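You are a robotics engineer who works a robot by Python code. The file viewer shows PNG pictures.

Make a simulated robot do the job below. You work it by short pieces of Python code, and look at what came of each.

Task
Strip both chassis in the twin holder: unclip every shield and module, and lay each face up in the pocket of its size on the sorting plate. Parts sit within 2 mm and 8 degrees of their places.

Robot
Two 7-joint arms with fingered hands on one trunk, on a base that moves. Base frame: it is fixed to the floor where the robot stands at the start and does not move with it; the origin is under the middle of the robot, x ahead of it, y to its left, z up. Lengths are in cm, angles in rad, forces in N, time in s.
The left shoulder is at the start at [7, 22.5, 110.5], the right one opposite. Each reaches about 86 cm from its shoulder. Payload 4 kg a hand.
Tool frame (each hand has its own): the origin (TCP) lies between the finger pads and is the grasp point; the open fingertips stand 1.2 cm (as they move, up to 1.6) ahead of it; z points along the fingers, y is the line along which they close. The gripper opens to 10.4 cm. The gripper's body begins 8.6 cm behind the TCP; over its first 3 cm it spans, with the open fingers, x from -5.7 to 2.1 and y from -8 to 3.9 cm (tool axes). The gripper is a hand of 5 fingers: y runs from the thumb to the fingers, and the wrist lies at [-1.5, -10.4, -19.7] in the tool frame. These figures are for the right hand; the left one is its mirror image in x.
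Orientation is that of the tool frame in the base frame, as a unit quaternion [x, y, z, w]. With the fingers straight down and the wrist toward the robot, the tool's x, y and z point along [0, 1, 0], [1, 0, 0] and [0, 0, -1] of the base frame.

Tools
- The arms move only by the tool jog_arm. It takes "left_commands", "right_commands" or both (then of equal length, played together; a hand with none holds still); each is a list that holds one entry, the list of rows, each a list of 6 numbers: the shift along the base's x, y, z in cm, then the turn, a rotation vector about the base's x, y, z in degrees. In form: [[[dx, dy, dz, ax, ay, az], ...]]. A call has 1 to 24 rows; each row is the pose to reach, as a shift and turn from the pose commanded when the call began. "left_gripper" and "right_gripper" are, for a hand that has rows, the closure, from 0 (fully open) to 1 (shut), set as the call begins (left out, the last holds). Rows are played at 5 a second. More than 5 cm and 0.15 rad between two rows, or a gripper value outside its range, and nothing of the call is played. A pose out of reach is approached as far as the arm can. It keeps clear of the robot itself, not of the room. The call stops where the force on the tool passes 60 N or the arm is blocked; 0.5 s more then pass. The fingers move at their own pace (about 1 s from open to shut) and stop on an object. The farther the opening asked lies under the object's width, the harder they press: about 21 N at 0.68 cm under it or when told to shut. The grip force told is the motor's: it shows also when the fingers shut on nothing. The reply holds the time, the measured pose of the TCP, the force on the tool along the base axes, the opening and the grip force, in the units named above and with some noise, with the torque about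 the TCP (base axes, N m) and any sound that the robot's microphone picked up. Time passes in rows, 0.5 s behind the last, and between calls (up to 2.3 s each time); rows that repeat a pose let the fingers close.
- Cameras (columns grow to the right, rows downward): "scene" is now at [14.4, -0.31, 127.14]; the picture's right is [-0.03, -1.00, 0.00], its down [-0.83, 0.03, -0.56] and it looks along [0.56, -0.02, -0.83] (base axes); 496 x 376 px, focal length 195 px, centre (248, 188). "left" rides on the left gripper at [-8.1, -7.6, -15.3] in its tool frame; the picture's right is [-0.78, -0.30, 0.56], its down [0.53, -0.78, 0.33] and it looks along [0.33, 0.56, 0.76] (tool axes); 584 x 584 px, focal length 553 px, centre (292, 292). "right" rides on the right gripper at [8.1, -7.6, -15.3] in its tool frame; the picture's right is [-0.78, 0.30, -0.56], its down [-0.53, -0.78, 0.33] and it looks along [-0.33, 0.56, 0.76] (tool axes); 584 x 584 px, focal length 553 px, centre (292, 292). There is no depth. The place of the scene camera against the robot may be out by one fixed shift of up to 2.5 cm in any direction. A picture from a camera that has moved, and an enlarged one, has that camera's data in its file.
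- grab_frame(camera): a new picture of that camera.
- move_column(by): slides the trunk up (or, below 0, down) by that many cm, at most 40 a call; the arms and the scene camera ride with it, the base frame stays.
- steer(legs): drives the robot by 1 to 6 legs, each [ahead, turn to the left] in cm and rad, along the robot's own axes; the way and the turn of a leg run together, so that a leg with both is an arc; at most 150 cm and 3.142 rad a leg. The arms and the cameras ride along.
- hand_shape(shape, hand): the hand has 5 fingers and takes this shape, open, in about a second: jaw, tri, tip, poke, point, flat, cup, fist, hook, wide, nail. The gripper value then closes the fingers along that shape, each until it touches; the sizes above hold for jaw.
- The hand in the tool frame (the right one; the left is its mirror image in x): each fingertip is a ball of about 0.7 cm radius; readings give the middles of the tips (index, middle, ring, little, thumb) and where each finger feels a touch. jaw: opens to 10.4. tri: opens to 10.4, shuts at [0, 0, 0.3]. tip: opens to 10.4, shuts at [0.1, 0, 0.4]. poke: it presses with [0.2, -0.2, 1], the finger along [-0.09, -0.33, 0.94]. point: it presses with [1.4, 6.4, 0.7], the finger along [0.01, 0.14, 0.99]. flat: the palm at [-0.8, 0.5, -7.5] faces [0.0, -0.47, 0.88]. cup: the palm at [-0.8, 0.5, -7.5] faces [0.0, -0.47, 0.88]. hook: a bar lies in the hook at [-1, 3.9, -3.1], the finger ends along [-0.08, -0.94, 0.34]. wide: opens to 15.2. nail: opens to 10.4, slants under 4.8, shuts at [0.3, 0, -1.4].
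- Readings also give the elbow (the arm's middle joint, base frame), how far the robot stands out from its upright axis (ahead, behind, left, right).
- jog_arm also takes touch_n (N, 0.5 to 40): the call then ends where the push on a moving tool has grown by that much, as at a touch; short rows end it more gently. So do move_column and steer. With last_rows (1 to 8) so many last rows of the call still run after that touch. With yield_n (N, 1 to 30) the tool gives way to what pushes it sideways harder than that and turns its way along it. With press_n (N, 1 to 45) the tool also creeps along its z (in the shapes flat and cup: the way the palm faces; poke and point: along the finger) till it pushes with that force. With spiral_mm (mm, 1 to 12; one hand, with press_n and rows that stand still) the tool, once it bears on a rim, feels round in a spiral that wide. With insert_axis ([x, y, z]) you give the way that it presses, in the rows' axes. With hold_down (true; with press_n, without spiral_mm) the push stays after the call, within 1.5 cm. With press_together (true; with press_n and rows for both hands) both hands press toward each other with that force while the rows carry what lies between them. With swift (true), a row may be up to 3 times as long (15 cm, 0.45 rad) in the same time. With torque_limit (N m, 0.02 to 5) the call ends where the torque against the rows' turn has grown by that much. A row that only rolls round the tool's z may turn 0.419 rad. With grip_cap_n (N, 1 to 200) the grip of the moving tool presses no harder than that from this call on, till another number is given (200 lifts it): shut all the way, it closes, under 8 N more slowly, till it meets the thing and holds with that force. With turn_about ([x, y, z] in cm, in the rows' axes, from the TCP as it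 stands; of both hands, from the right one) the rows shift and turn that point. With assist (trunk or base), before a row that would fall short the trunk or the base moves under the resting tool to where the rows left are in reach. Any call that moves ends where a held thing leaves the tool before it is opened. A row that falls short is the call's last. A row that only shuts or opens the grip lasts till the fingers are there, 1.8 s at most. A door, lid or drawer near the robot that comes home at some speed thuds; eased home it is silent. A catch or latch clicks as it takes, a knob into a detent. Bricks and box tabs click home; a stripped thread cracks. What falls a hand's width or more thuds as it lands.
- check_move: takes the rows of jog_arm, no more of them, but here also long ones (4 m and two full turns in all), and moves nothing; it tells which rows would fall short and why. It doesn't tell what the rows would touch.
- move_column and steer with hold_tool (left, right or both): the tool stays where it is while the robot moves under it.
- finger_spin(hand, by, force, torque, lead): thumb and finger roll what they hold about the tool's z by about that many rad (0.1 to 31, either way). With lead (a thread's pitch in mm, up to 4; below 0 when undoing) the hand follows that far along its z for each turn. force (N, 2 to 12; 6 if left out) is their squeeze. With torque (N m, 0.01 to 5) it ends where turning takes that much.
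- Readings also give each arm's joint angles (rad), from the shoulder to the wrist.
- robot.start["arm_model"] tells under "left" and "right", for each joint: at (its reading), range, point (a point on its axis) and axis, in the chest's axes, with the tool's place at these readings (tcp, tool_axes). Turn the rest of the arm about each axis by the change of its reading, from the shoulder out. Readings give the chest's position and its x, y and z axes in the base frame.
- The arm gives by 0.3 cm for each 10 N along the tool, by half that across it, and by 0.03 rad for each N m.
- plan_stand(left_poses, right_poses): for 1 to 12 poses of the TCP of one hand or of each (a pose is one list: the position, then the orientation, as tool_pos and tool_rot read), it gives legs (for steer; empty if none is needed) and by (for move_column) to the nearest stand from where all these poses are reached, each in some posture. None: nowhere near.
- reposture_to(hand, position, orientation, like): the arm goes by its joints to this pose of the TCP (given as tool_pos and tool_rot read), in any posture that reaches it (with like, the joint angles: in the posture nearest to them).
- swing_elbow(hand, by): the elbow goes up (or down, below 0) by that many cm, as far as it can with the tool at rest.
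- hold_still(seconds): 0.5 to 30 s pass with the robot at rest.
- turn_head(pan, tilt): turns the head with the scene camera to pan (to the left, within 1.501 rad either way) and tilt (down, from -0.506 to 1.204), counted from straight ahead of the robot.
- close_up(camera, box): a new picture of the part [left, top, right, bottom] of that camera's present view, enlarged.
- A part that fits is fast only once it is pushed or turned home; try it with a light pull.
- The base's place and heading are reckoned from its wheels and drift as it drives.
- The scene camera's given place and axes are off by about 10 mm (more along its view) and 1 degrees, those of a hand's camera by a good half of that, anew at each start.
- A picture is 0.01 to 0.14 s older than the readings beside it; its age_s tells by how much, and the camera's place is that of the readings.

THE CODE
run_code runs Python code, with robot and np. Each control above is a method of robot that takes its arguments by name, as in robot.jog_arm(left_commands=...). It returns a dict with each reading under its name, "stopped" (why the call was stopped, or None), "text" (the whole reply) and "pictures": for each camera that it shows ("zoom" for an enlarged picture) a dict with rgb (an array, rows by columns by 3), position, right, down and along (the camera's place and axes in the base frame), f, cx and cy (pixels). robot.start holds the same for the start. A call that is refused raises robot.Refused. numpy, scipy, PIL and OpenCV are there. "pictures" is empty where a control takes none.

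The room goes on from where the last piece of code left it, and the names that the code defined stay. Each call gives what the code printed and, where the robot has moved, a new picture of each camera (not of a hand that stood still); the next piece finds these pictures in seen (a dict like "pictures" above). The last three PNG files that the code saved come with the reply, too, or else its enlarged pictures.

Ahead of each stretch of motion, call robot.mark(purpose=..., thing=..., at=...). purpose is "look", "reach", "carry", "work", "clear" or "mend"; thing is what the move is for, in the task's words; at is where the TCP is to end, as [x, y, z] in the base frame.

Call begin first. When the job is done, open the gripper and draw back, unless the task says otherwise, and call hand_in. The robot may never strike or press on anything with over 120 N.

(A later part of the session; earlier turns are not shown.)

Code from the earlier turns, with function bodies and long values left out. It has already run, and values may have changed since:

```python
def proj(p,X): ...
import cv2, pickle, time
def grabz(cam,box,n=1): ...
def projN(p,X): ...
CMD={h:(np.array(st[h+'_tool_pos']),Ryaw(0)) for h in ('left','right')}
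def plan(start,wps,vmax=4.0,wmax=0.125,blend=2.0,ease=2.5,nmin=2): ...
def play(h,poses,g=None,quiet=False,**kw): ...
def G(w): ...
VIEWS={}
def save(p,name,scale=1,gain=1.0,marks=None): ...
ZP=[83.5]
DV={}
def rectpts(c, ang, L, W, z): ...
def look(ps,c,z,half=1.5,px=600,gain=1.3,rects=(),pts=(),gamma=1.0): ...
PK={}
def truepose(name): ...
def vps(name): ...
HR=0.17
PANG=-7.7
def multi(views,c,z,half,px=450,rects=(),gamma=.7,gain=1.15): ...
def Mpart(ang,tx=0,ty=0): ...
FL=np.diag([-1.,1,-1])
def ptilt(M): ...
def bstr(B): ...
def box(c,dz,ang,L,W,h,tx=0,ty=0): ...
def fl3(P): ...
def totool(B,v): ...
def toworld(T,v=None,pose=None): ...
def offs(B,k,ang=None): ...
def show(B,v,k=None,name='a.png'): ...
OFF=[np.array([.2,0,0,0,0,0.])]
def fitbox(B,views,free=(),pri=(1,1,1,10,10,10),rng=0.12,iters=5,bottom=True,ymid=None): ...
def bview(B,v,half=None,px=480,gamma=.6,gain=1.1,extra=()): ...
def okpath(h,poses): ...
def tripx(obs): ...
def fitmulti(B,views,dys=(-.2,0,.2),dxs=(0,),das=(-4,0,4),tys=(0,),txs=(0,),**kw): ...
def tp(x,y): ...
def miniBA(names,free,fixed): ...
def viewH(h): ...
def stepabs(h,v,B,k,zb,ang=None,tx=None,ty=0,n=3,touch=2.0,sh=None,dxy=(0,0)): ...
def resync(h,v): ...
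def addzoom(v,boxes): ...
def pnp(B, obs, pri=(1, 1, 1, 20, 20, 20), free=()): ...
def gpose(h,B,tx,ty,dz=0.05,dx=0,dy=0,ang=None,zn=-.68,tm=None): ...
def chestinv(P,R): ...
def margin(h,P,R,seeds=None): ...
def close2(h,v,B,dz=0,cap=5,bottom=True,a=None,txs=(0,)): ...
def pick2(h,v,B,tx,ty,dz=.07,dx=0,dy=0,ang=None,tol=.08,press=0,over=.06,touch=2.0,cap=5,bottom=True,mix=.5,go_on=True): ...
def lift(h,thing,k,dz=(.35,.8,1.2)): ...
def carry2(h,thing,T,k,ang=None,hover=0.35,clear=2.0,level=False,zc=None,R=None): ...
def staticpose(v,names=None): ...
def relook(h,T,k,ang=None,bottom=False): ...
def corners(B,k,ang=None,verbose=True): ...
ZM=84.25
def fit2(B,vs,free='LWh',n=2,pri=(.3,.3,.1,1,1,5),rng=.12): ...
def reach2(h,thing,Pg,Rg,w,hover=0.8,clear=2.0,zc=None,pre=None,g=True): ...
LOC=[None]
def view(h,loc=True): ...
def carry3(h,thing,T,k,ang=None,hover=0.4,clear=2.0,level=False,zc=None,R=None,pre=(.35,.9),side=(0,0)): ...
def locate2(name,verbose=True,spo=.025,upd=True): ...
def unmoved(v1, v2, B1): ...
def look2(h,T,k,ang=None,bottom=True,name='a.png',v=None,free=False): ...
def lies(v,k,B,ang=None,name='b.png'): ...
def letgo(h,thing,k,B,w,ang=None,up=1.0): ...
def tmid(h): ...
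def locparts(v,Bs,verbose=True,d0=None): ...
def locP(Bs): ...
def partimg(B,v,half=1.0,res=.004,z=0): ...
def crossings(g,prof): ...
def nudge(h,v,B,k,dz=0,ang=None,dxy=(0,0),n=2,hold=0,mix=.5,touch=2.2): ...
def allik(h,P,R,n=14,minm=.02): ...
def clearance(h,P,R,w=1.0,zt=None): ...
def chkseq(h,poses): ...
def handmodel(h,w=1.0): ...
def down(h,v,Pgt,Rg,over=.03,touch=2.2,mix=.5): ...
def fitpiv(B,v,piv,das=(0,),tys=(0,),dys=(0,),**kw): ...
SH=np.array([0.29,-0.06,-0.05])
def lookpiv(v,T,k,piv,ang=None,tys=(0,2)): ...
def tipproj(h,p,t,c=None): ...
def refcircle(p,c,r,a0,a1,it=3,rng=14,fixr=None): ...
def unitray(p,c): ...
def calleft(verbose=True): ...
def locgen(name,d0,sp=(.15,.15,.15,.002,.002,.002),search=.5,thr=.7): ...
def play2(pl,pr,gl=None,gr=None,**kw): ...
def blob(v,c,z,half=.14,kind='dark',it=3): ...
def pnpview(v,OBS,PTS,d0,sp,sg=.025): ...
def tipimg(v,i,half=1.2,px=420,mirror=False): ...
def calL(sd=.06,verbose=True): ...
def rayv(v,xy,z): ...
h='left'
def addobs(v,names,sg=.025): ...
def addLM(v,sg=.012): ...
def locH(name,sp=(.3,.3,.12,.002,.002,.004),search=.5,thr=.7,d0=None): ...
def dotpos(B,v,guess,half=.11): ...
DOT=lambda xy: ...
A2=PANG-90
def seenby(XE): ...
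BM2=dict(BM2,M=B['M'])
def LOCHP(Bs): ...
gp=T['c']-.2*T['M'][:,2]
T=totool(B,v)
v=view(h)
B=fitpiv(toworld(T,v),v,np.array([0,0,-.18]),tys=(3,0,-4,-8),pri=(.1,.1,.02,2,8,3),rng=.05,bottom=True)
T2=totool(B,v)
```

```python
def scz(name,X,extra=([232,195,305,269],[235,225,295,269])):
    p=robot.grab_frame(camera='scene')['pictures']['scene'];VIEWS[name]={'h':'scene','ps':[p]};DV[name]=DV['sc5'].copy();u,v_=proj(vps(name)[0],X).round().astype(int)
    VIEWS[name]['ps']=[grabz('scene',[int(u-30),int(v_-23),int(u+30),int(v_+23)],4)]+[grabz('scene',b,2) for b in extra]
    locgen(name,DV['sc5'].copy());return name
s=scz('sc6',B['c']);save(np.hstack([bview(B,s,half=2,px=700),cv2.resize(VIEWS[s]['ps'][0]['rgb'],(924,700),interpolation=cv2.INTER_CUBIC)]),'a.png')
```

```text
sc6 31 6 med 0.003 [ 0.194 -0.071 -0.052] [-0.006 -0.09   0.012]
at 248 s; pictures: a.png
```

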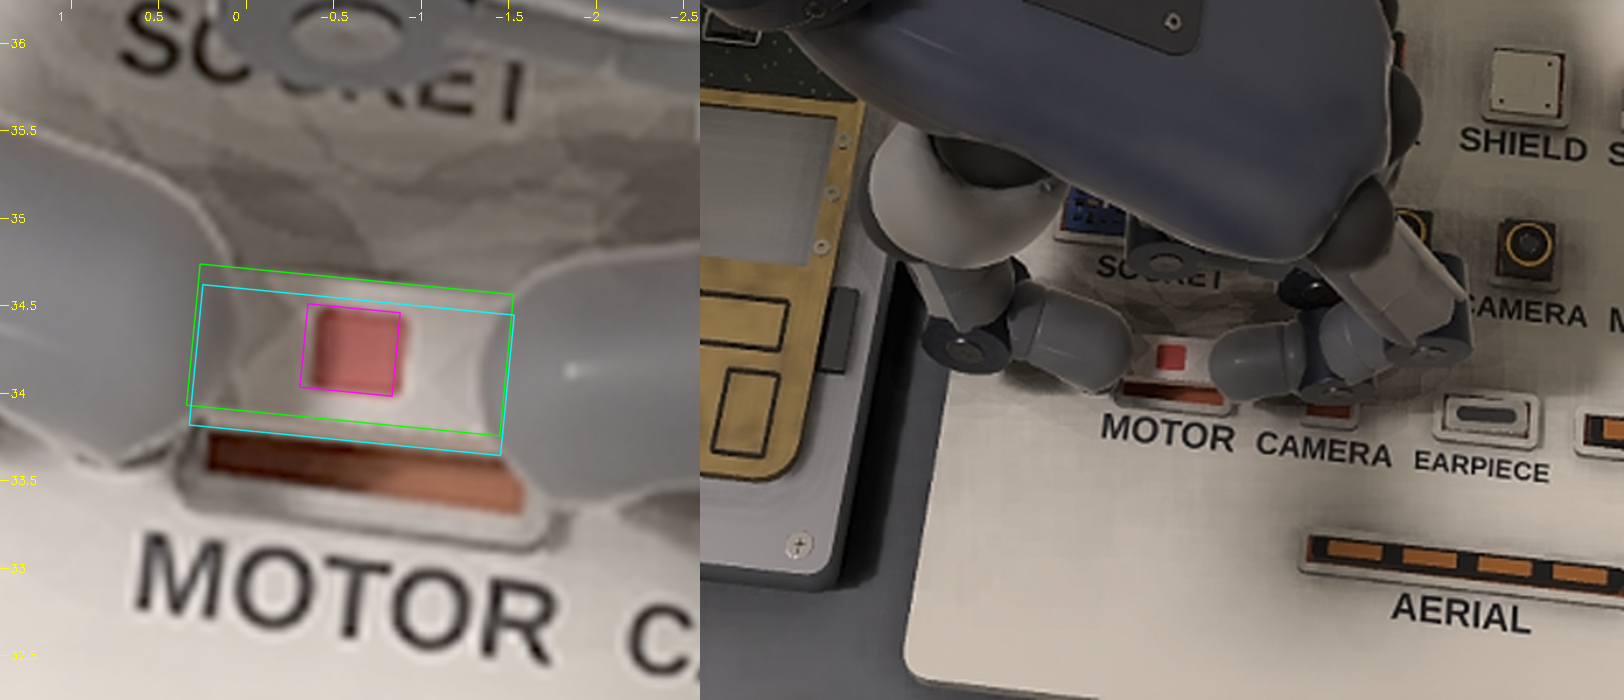

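```python
rc=blob(s,B['c'][:2]+[0,-.06],B['c'][2],.42,'red');X,e=tripx([(s,rc,B['c'][2]),(v,B['c'][:2],B['c'][2])]);print(rc,X,e)
B=fitbox(dict(B,c=X),[v],pri=(.02,.02,.005,2,4,3),rng=.04);print(bstr(B));T=totool(B,v);print(T['c'],ptilt(FL@T['M']))
SH[:]=[.24,-.13,.08]
nudge(h,v,B,'motor',dz=-(B['c'][2]-B['h']-ZP[0]-HR-.08),ang=A2,n=3,hold=1,mix=.5)
v,B,T,w=look2(h,T,'motor',A2)
```

```text
[34.226 -0.685] [34.292 -0.682 85.586] [np.float64(0.006558041285996517), np.float64(0.006558041285980028)]
c [34.296 -0.685 85.587] (top-plate 0.867) ang -95.76 tilt [0.8 2.2] L 0.800 W 1.800 h 0.350 q 1.00 n 78 sdz 0.005
[ 0.039 -0.051 -0.797] [ 0.9 10.3]
   off pocket [0.142 0.014] turn 1.94 bottom over rim 0.347
t 249.5 stop None P [33.71 -0.68 84.57] cmd-err [-0.032 -0.056  0.123] rot-err [ 0.04  0.05 -0.04] F [-0.3, 0.7, -0.7] w 1.2 gf 5.1 tips [-0.27, 1.32, -1.3] [-0.35, -1.53, -1.52] q [0.935, 0.576, -1.433, 1.941, 1.389, -1.011, -0.442]
   | left_touch: [[0.13, 0.81, -0.69], -, -, -, [0.03, -1.04, -0.71]]
   | left joints allow a turn about the tool's z of: [2.967, -1.745]
v148 n 14 0 med 0.0017 P [34.021 -0.77  84.542] yaw -97.62 vs cmd [ 0.279 -0.146  0.095] [0.16 0.01 0.04] dv [ 0.36  -0.161  0.075] po [ 0.265 -0.077]
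c [34.177 -0.742 85.326] (top-plate 0.606) ang -97.72 tilt [0.8 2.3] L 0.800 W 1.800 h 0.350 q 1.00 n 78 sdz 0.005
   off pocket [ 0.023 -0.043] turn -0.02 bottom over rim 0.086
   corners (-1+1) 0.012 0.000 z0.114 | (-1-1) 0.011 0.080 z0.090 | (+1+1) 0.069 0.000 z0.083 | (+1-1) 0.069 0.080 z0.058 worst 0.000
   in tool [ 0.04  -0.051 -0.797]
at 250 s; pictures: scene, a.png
```

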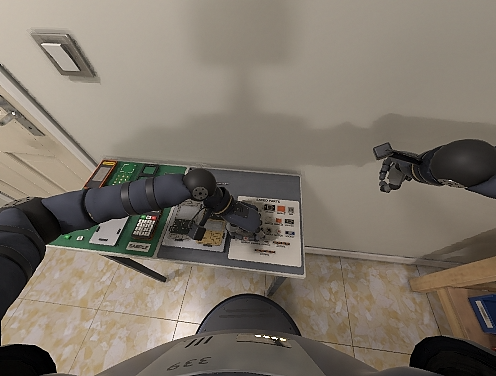

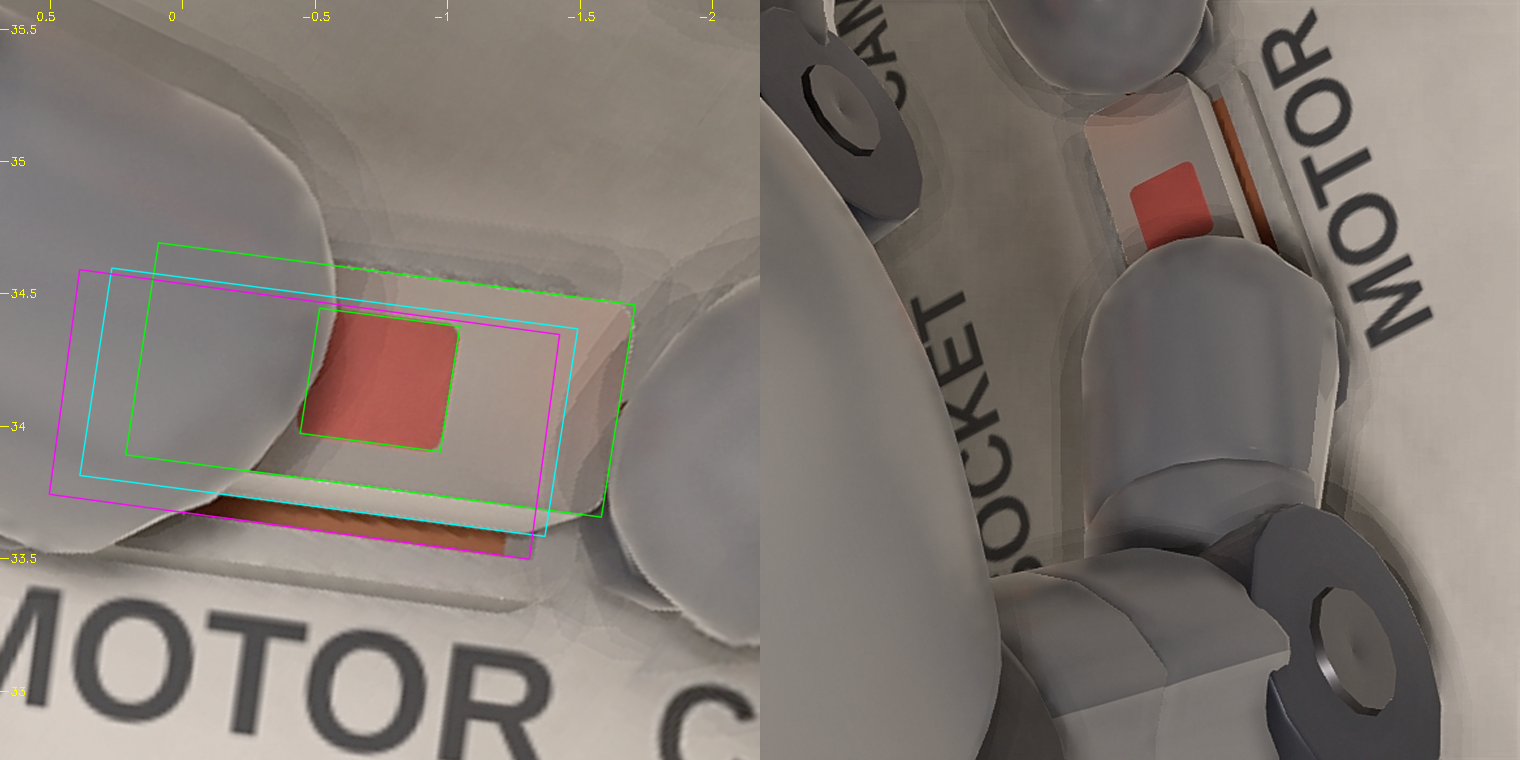

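```python
s=scz('sc7',B['c']);g,I=partimg(B,s,.6,.005) if False else (None,None)
def pimg(B,v,half=.6,res=.005):
    g=np.arange(-half,half+1e-9,res);X=B['c']+g[None,:,None]*B['M'][:,0]+g[::-1,None,None]*B['M'][:,1];p=vps(v)[0];uv=projN(p,X).astype(np.float32)
    return g,cv2.remap(p['rgb'],uv[...,0]-.5,uv[...,1]-.5,cv2.INTER_CUBIC)
g,I=pimg(B,s);n=len(g)//2;F=I.astype(float);a=(F[...,0]-F[...,1])/(F[...,0]+F[...,1])
cx=crossings(g,a[n-25:n+25].mean(0));cy=crossings(g,a[::-1,n-25:n+25].mean(1));print(cx,cy)
save(np.hstack([bview(B,s,half=1.5,px=700),cv2.resize(I,(700,700))]),'a.png')
```

```text
sc7 31 6 med 0.003 [ 0.199 -0.075 -0.055] [-0.009 -0.092  0.008]
[-0.204  0.217  0.545  0.589] [-0.303  0.219]
at 250 s; pictures: a.png
```

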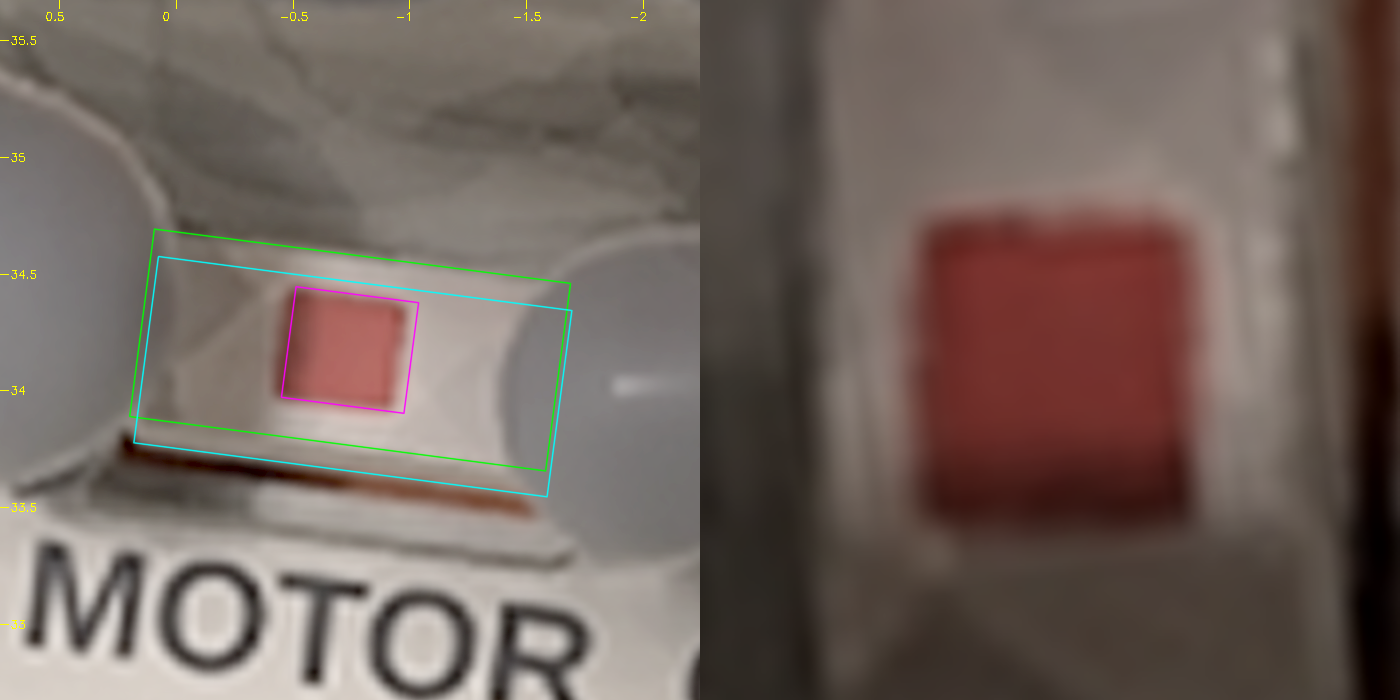

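```python
Xs=B['c']+B['M']@np.array([cx[:2].mean(),cy.mean(),0]);X,e=tripx([(s,Xs[:2],Xs[2]),(v,B['c'][:2],B['c'][2])]);print(X,e)
B=fitbox(dict(B,c=X),[v],pri=(.02,.02,.005,2,4,3),rng=.04);print(bstr(B));T=totool(B,v);print(T['c']);corners(B,'motor',A2)
SH[:]=[.265,-.13,.09]
nudge(h,v,B,'motor',dz=-(B['c'][2]-B['h']-ZP[0]-HR+.1),ang=A2,n=3,hold=1,mix=.5)
v=view(h);B,T2,w=lookpiv(v,T,'motor',np.array([0,0,-.18]),A2,tys=(-4,0,4))
```

```text
[34.154 -0.701 85.394] [np.float64(0.0032201458720365287), np.float64(0.0032201458720295655)]
c [34.159 -0.701 85.394] (top-plate 0.674) ang -97.72 tilt [0.5 2.4] L 0.800 W 1.800 h 0.350 q 1.00 n 78 sdz 0.005
[ 0.007 -0.089 -0.861]
   corners (-1+1) 0.035 0.040 z0.179 | (-1-1) 0.034 0.040 z0.163 | (+1+1) 0.046 0.040 z0.146 | (+1-1) 0.046 0.040 z0.130 worst 0.034
   off pocket [ 0.006 -0.001] turn -0.02 bottom over rim 0.154
t 250.5 stop None P [33.58 -0.59 84.27] cmd-err [-0.163  0.041  0.077] rot-err [ 0.15 -0.08  0.06] F [-0.2, -0.2, -0.2] w 1.2 gf 4.7 tips [-0.27, 1.32, -1.3] [-0.35, -1.53, -1.52] q [0.932, 0.576, -1.435, 1.939, 1.386, -1.007, -0.443]
   | left_touch: [[0.15, 0.86, -0.61], -, -, -, [0.09, -0.98, -0.67]]
   | left joints allow a turn about the tool's z of: [2.967, -2.793]
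v149 n 13 0 med 0.0012 P [33.956 -0.751 84.32 ] yaw -97.57 vs cmd [ 0.213 -0.12   0.126] [ 0.16 -0.02  0.09] dv [ 0.253 -0.136 -0.01 ] po [ 0.265 -0.077]
c [34.097 -0.683 85.172] (top-plate 0.452) ang -98.13 tilt [0.6 1.5] L 0.800 W 1.800 h 0.350 q 0.99 n 78 sdz 0.019
[ 0.011 -0.088 -0.863]
   off pocket [-0.061  0.017] turn -0.43 bottom over rim -0.067
   corners (-1+1) 0.110 0.046 z-0.048 | (-1-1) 0.096 0.034 z-0.066 | (+1+1) -0.030 0.052 z-0.069 | (+1-1) -0.016 0.028 z-0.086 worst -0.030
at 251 s; pictures: scene, a.png
```

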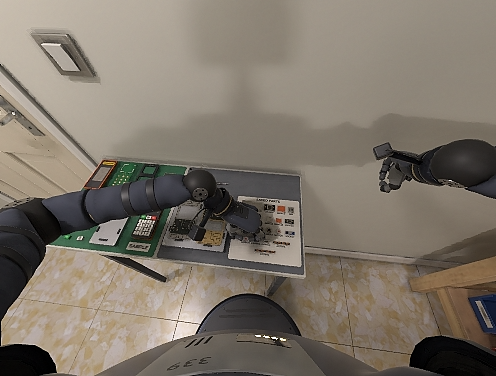

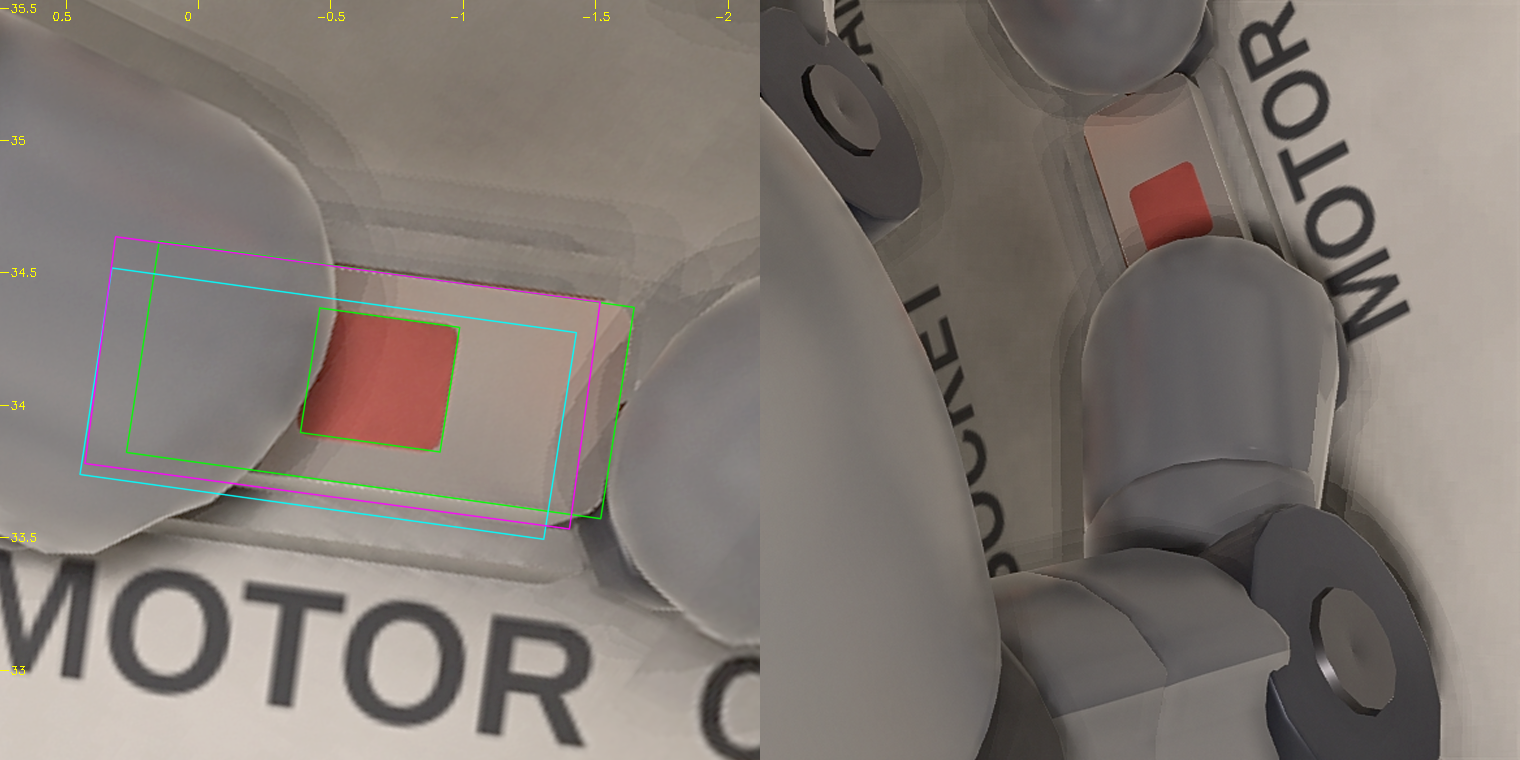

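```python
s=scz('sc8',B['c']);ex=[rectpts(PK['motor'][0],PANG,1.88,.88,ZP[0]+HR)]
a=grabz('left',[265,335,325,395],2)['rgb']
save(np.hstack([look(vps(s),B['c'],ZP[0]+HR,1.3,600,gamma=.8),look(vps('sc7'),B['c'],ZP[0]+HR,1.3,600,gamma=.8),cv2.resize(a,(600,600))]),'a.png',gain=1.1)
```

```text
sc8 32 5 med 0.003 [ 0.193 -0.065 -0.051] [-0.008 -0.092  0.011]
at 251 s; pictures: a.png
```

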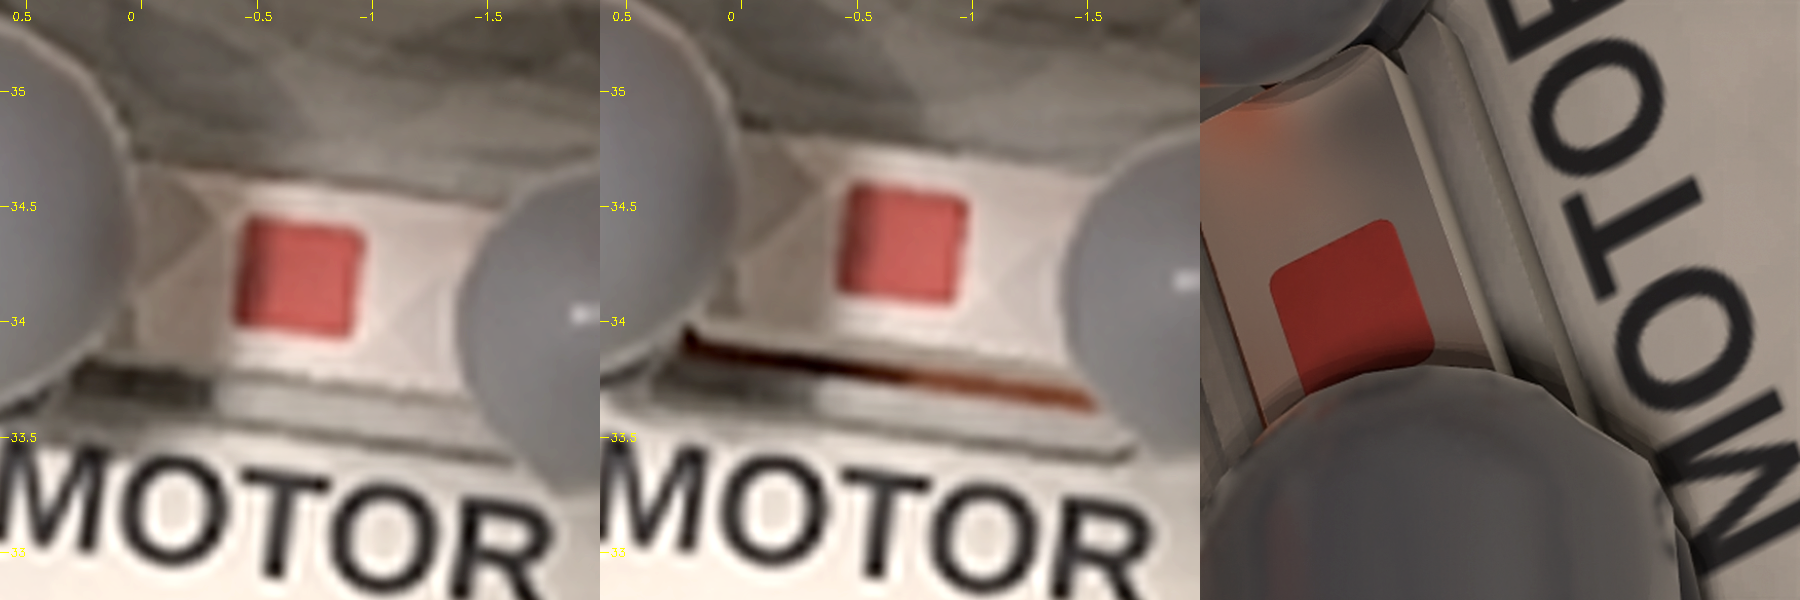

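```python
T=T2;v=letgo(h,'bar motor module','motor',B,1.8,ang=A2)
```

```text
t 252.4 stop None P [33.64 -0.52 85.27] cmd-err [-0.103  0.111  0.077] rot-err [ 0.15 -0.19  0.06] F [0.5, 0.7, -0.3] w 1.8 gf 0.1 tips [-0.27, 1.64, -1.42] [-0.33, -1.76, -1.57] q [0.946, 0.579, -1.426, 1.958, 1.395, -1.021, -0.428]
   | left joints allow a turn about the tool's z of: [2.967, -1.745]
v150 n 13 0 med 0.0011 P [33.96  -0.712 85.284] yaw -97.54 vs cmd [ 0.217 -0.081  0.09 ] [ 0.1  -0.05  0.12] dv [ 0.361 -0.163  0.024] po [ 0.265 -0.077]
   1.00 n 63 c [34.125 -0.708 85.072] (top-plate 0.352) ang -97.89 tilt [-0.5  0.9] L 0.800 W 1.80
   1.00 n 64 c [34.1   -0.679 85.155] (top-plate 0.435) ang -96.85 tilt [-3.4  0.7] L 0.800 W 1.80
   0.95 n 61 c [34.082 -0.784 85.161] (top-plate 0.441) ang -99.31 tilt [4.8 0. ] L 0.800 W 1.800 
   0.82 n 38 c [34.165 -0.666 85.155] (top-plate 0.435) ang -100.86 tilt [  0.1 -11.8] L 0.800 W 1
   0.83 n 64 c [34.112 -0.664 85.151] (top-plate 0.431) ang -96.72 tilt [-0.9 10.9] L 0.800 W 1.80
lies: c [34.125 -0.708 85.072] (top-plate 0.352) ang -97.89 tilt [-0.5  0.9] L 0.800 W 1.800 h 0.350 q 1.00 n 63 sdz 0.020
   corners (-1+1) 0.079 0.034 z-0.170 | (-1-1) 0.073 0.047 z-0.154 | (+1+1) 0.001 0.036 z-0.182 | (+1-1) 0.007 0.044 z-0.166 worst 0.031
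at 252 s; pictures: scene, left, b.png
```

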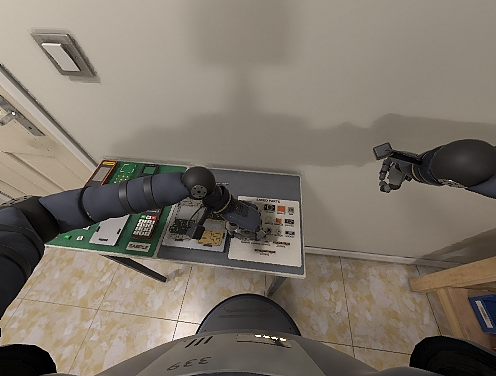

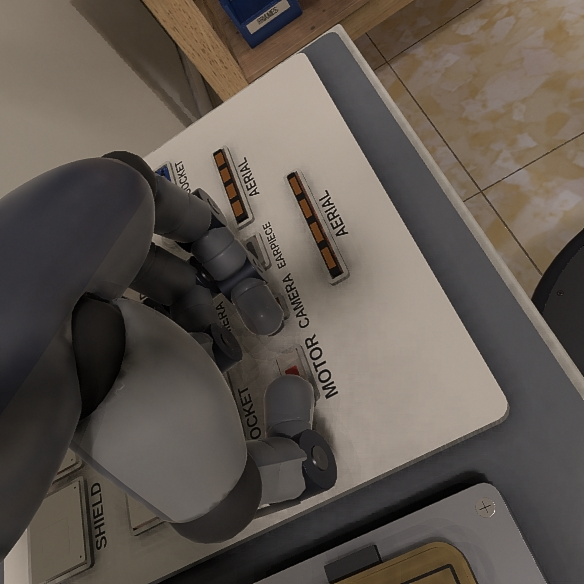

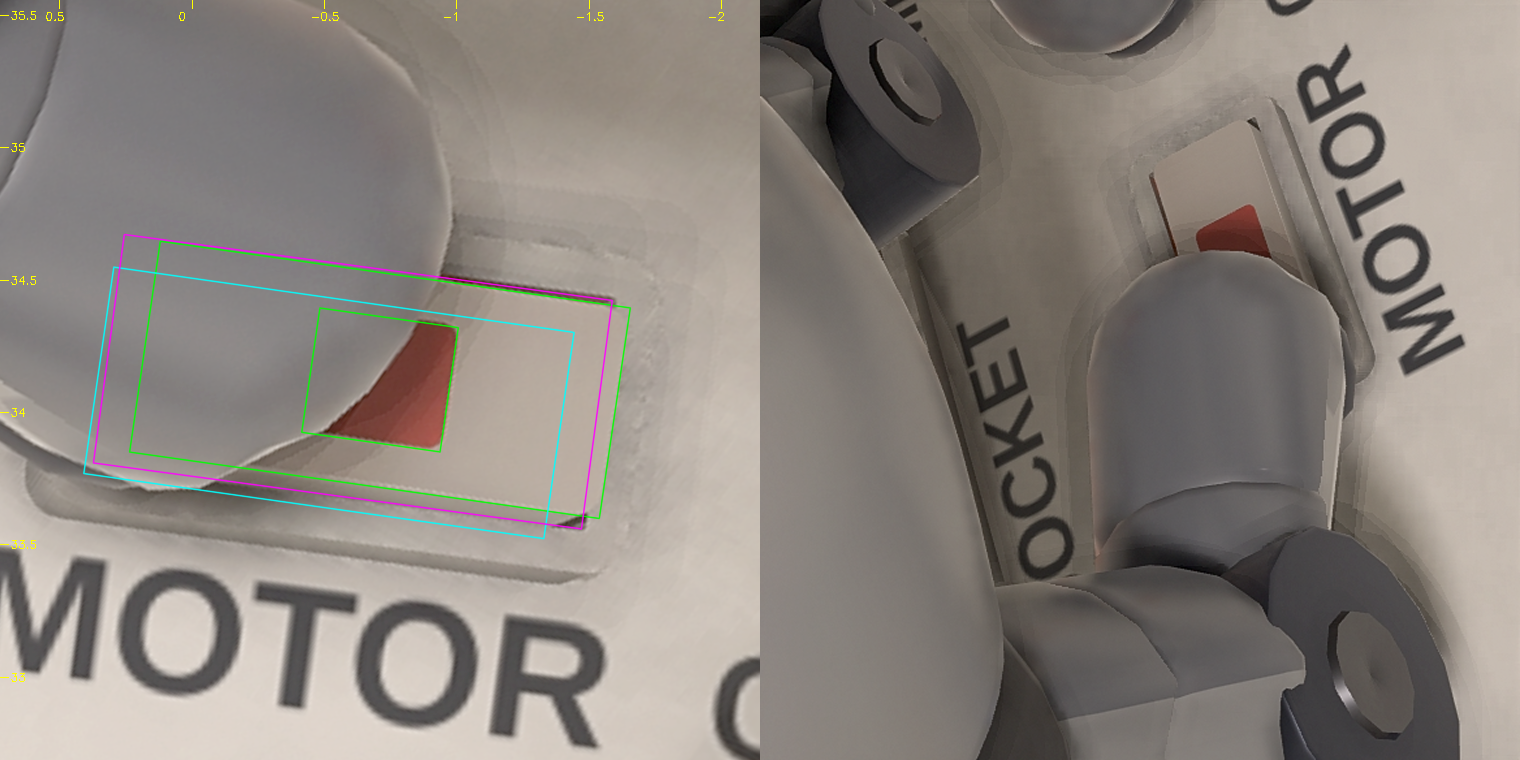

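```python
XF=np.array([50.95,21.3,ZM+.3]);print(seenby(XF)[:14])
vs=['l3','v127','v128','sc3','sc4','l1']
save(np.vstack([multi(vs[:3],XF[:2],XF[2],2,600),multi(vs[3:6],XF[:2],XF[2],2,600)]),'a.png')
```

```text
[(225, 'v127', [50.0, 11.0, 99.0]), (130, 'l3', [50.0, 10.0, 101.0]), (90, 'v128', [50.0, 11.0, 99.0]), (42, 'sc5', [15.0, -2.0, 139.0]), (23, 'sc3', [15.0, -2.0, 139.0]), (20, 'sA', [14.0, -1.0, 127.0]), (17, 'sC', [14.0, -1.0, 139.0]), (17, 'sB', [14.0, -1.0, 139.0]), (15, 'v41', [24.0, 0.0, 100.0]), (15, 'v40', [24.0, 0.0, 100.0]), (15, 'v39', [24.0, 0.0, 100.0]), (15, 'v38', [24.0, 1.0, 100.0]), (15, 'v37', [24.0, 0.0, 101.0])]
at 252 s; pictures: a.png
```

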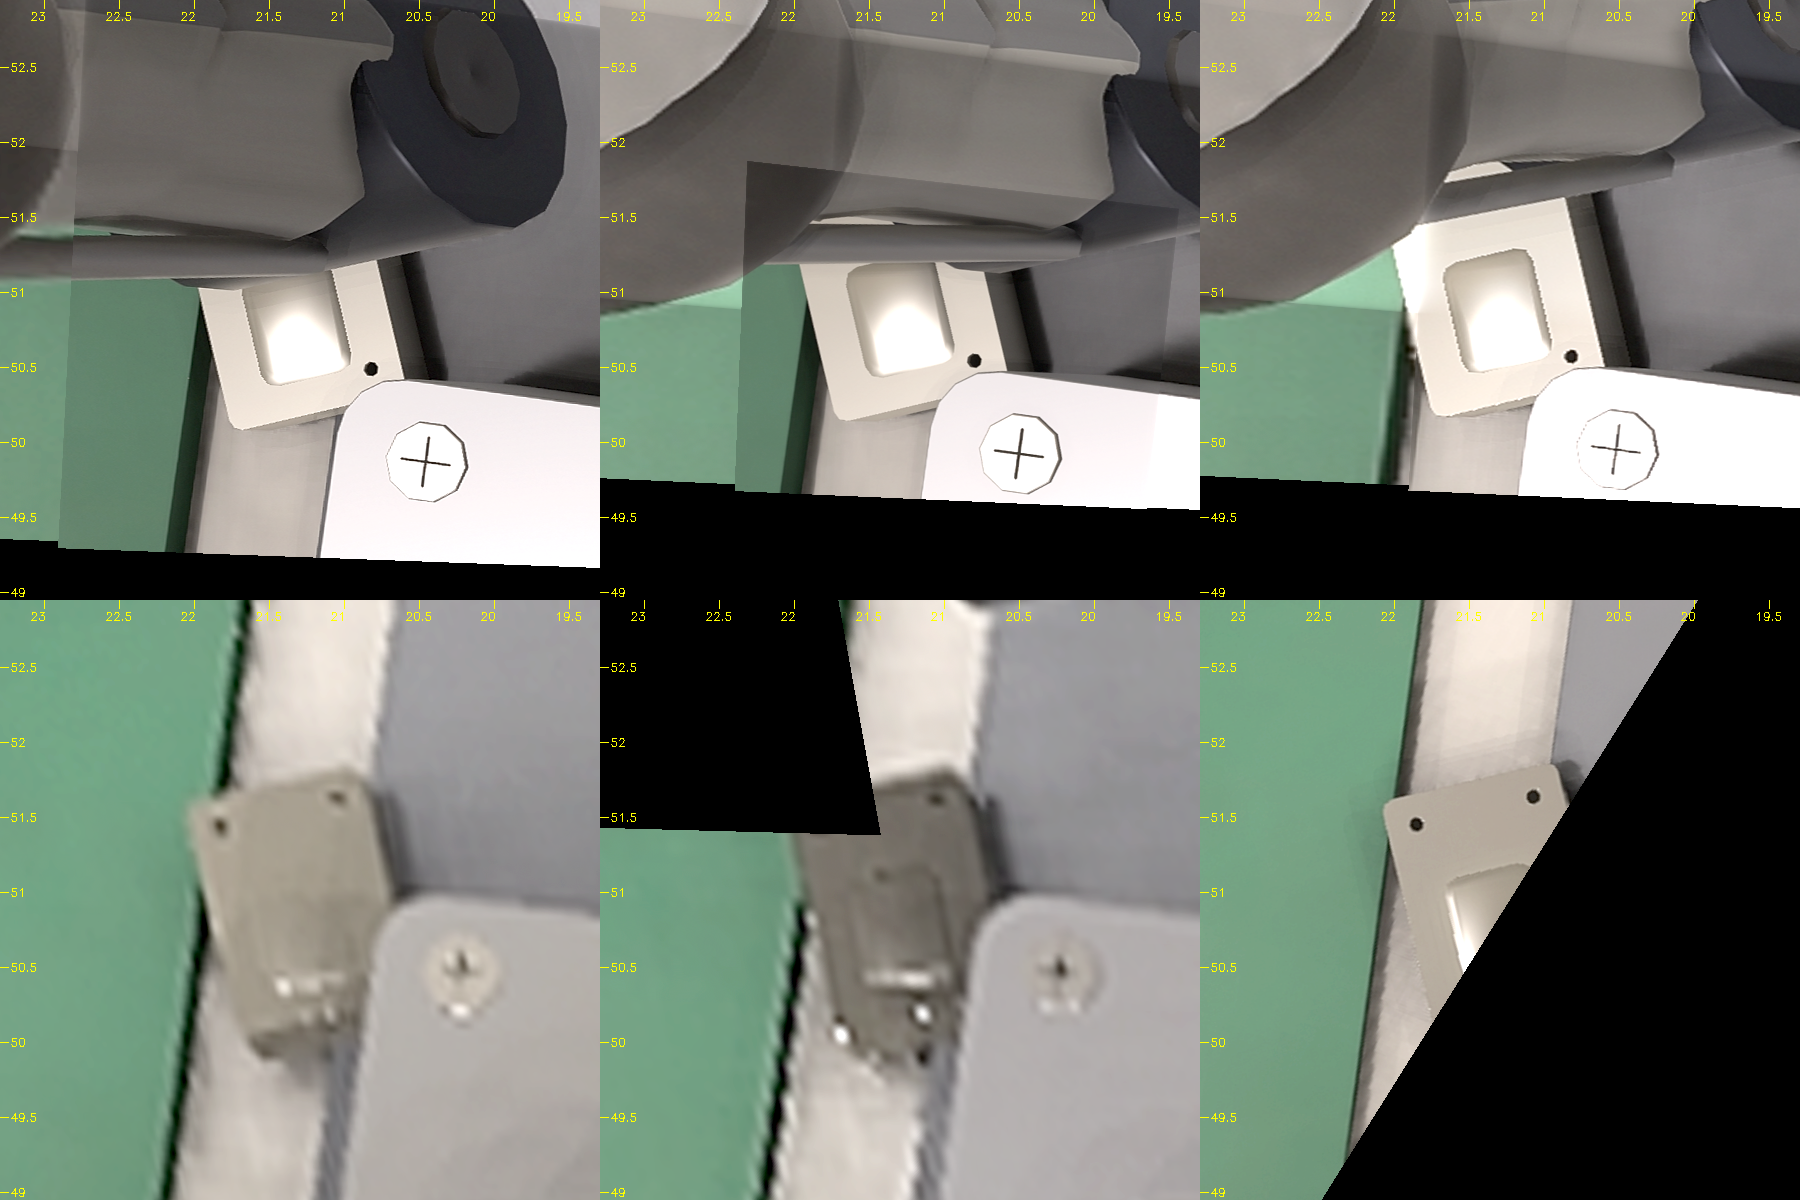

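```python
vs=['l3','v127','v128','sc3','l1']
BF=box((50.95,21.3),ZM+.26-ZP[0],-76,1.6,1.2,.26)
BF['feat']=DOT([(-.6,.4),(-.6,-.4),(.6,.4)]);BF['featvec']=(-.58,-.58,-.58)
best=None
for tx in (-4,0,4):
  for ty in (-5,0,5):
    f=fitbox(dict(BF,M=Mpart(-76,tx,ty)),vs,pri=(.1,.1,.06,5,5,3),rng=.06,bottom=False)
    if best is None or f['q']*f['n']>best['q']*best['n']:best=f
print(bstr(best));BF=fitbox(best,vs,pri=(.1,.1,.06,5,5,3),rng=.035,free='LWh');print(bstr(BF))
save(np.vstack([np.hstack([bview(BF,k,px=600) for k in vs[:3]]),np.hstack([bview(BF,k,px=600) for k in vs[3:]+['sc4']])]),'a.png')
```

```text
c [50.977 21.334 84.538] (top-plate -0.182) ang -76.34 tilt [ 0.1 -3.7] L 1.600 W 1.200 h 0.260 q 0.76 n 475 sdz 0.005
c [50.978 21.334 84.539] (top-plate -0.181) ang -76.50 tilt [ 1.2 -1.4] L 1.580 W 1.207 h 0.266 q 0.65 n 567 sdz 0.005
at 252 s; pictures: a.png
```

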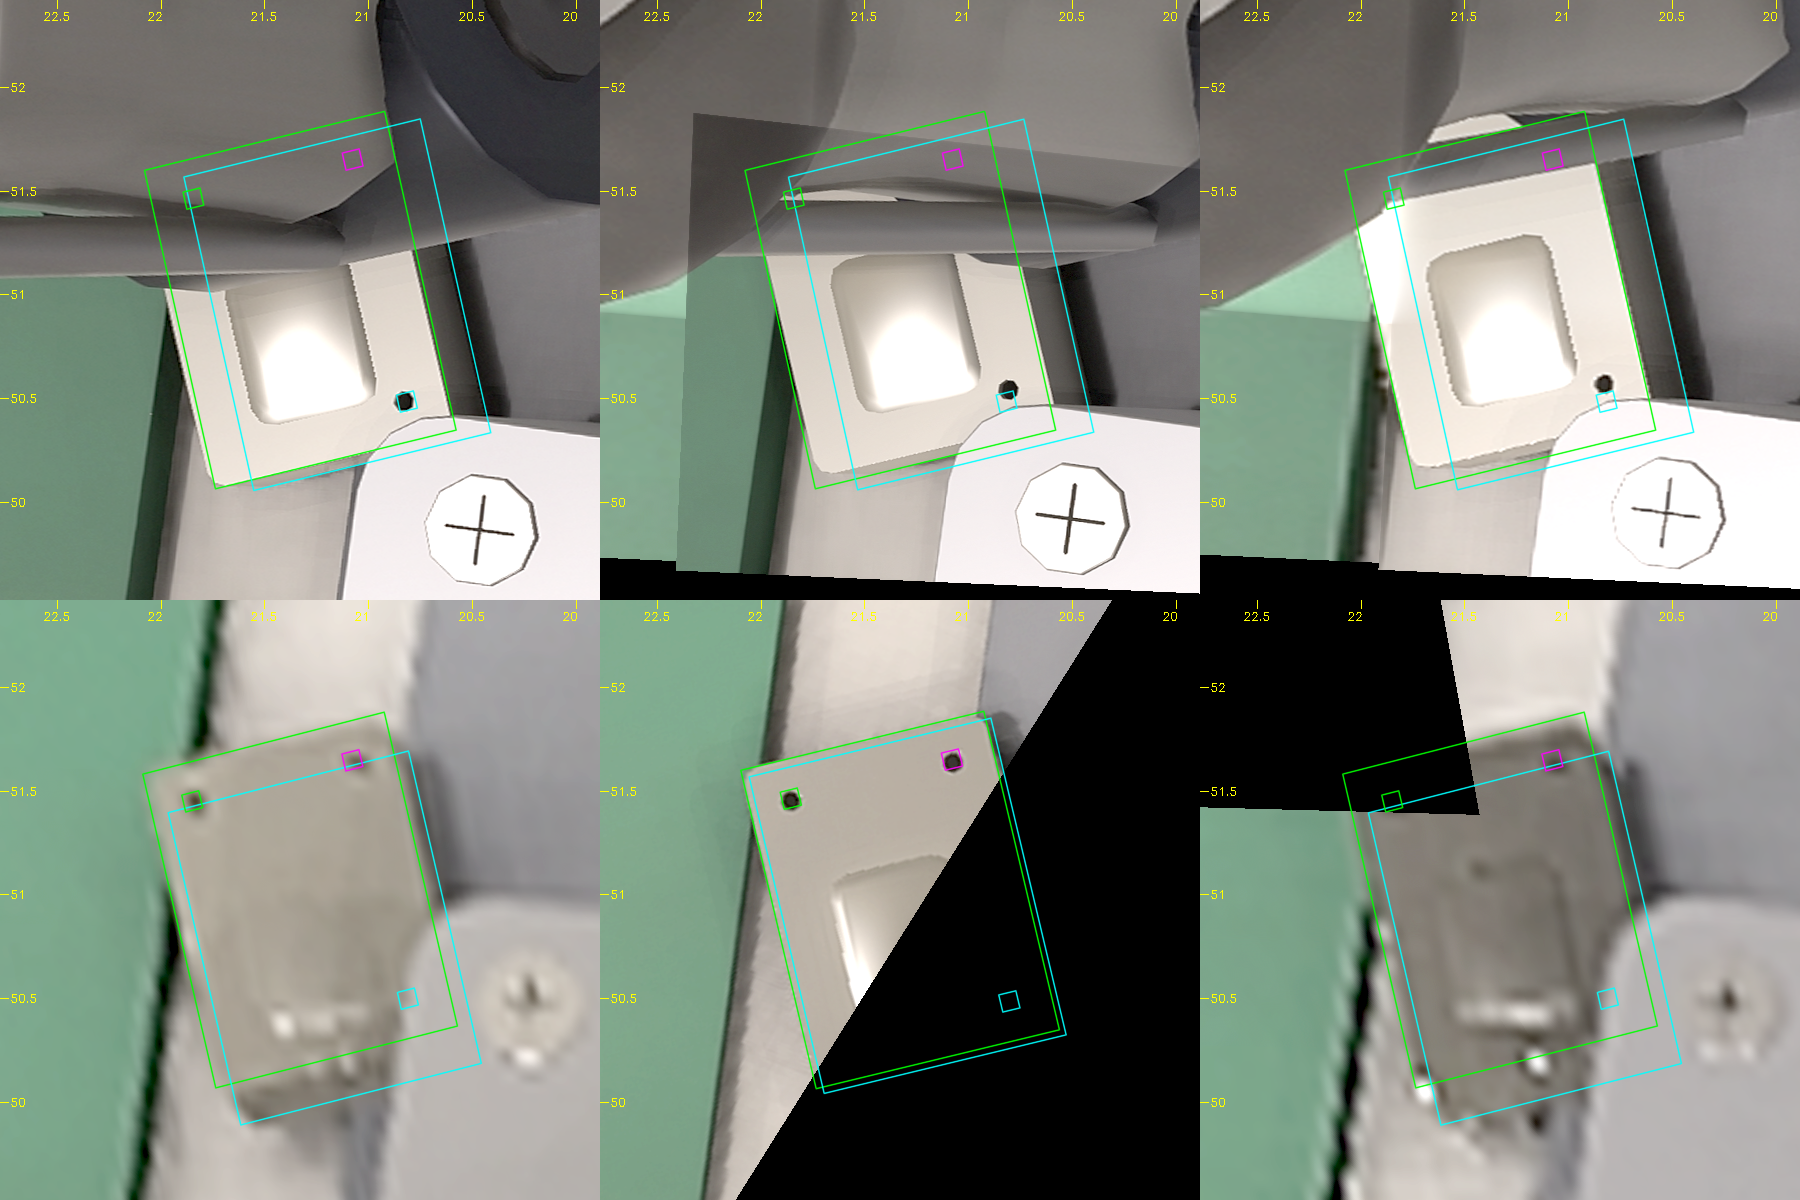

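```python
BF=dict(BF,L=1.6,W=1.2,h=.26,c=np.array([50.98,21.335,84.52]),M=Mpart(-76.4))
uH=np.array([np.cos(np.radians(-7.7)),np.sin(np.radians(-7.7))]);wH=np.array([-uH[1],uH[0]]);CH=np.array([50.61,20.44])
def sdbox(X,c,lo,top,rad=.35):
    a=(X[:,:2]-c)@uH;b=(X[:,:2]-c)@wH
    da=np.maximum(a+rad,lo[0]+rad-a);db=np.maximum(b+rad,lo[1]+rad-b)
    d2=np.hypot(np.maximum(da,0),np.maximum(db,0))+np.minimum(np.maximum(da,db),0)-rad;dz=X[:,2]-top
    return np.hypot(np.maximum(d2,0),np.maximum(dz,0))+np.minimum(np.maximum(d2,dz),0)
def hclear(P,R,w):
    S=handmodel(h,w);S=np.vstack([S,(S[0]+S[1])/2,(S[15]+S[16])/2]);X=P+S[:,:3]@R.T
    d=np.minimum(sdbox(X,CH,(-21.5,-17.8),85.27),sdbox(X,CH-1.5*uH-.3*wH,(-18.5,-17.2),86.05))-S[:,3]
    return round(float(d.min()),2),int(d.argmin())
Pg,Rg=gpose(h,BF,0,-21,dz=.07,dx=-.36,zn=-.7,tm=[0.08,-0.07]);print(Pg,margin(h,Pg,Rg),clearance(h,Pg,Rg,1.4),hclear(Pg,Rg,1.4),hclear(Pg,Rg,.7))
SH[:]=[.22,-.13,.05];Hh=Pg-SH+[.15,0,.9]
P0,R0_=CMD[h];poses=plan(CMD[h],[(P0+[.8,1,2.3],R0_),(np.r_[Hh[:2]-[.3,.5],ZP[0]+2.6],Rg),(Hh,Rg)],vmax=3.5,blend=2,ease=2.2);poses+=[poses[-1]]
dense=[(a[0]*(1-f)+b[0]*f,b[1]) for a,b in zip([CMD[h]]+poses,poses) for f in (.25,.5,.75,1)]
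print(len(poses),okpath(h,poses),[hclear(P+SH,R,1.8)[0] for P,R in dense])
```

```text
[51.03  21.275 83.705] (np.float64(0.71), array([ 0.97,  0.75, -1.18,  1.2 ,  1.93, -1.29, -0.99])) (np.float64(3.69), 9, np.float64(1.01), 4) (0.3, 0) (0.22, 0)
12 (True, 'every row is in reach') [1.26, 1.32, 1.39, 1.48, 1.61, 1.84, 2.14, 2.46, 2.33, 2.23, 2.2, 2.22, 2.21, 2.21, 2.15, 2.14, 2.13, 2.13, 2.12, 2.12, 2.11, 2.1, 2.1, 2.09, 2.08, 2.08, 2.07, 2.06, 2.05, 2.04, 2.04, 2.04, 2.04, 2.02, 2.23, 2.55, 2.24, 1.85, 1.49, 1.18, 1.04, 0.92, 0.8, 0.71, 0.71, 0.71, 0.71, 0.71]
at 252 s; pictures: scene
```

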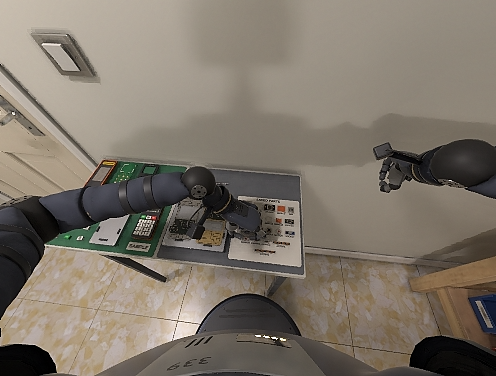

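```python
robot.mark(purpose='reach',thing='small oblong shield',at=fl3(Pg-SH))
r=play(h,poses,g=G(1.42))
LOC[0]=lambda n:(DV.__setitem__(n,OFF[0].copy()),locH(n,sp=(.12,.12,.06,.002,.002,.003)))
v=view(h);P,R=truepose(v);print(P,P-CMD[h][0])
B=fitbox(BF,[v],pri=(.1,.1,.01,2,2,3),rng=.07,bottom=False);print(bstr(B));show(B,v)
```

```text
t 255.1 stop None P [50.9  21.19 84.81] cmd-err [-0.06  -0.215  0.255] rot-err [-0.08  0.   -0.15] F [0.7, 0.4, 0.2] w 1.45 gf 0.1 tips [-0.34, 1.48, -1.32] [-0.24, -1.49, -1.5] q [0.974, 0.768, -1.183, 1.236, 1.937, -1.295, -0.97]
   | left joints allow a turn about the tool's z of: [1.047, -4.014]
v151 15 14 med 0.016 [ 0.452 -0.216  0.015] [-0.075 -0.027  0.014] P [51.228 21.096 84.706] vs cmd [ 0.268 -0.309  0.151] [-0.29 -0.02 -0.08]
[51.228 21.096 84.706] [ 0.268 -0.309  0.151]
c [50.992 21.345 84.52 ] (top-plate -0.200) ang -76.72 tilt [-0.8  0.2] L 1.600 W 1.200 h 0.260 q 1.00 n 57 sdz 0.010
at 255 s; pictures: scene, left, a.png
```

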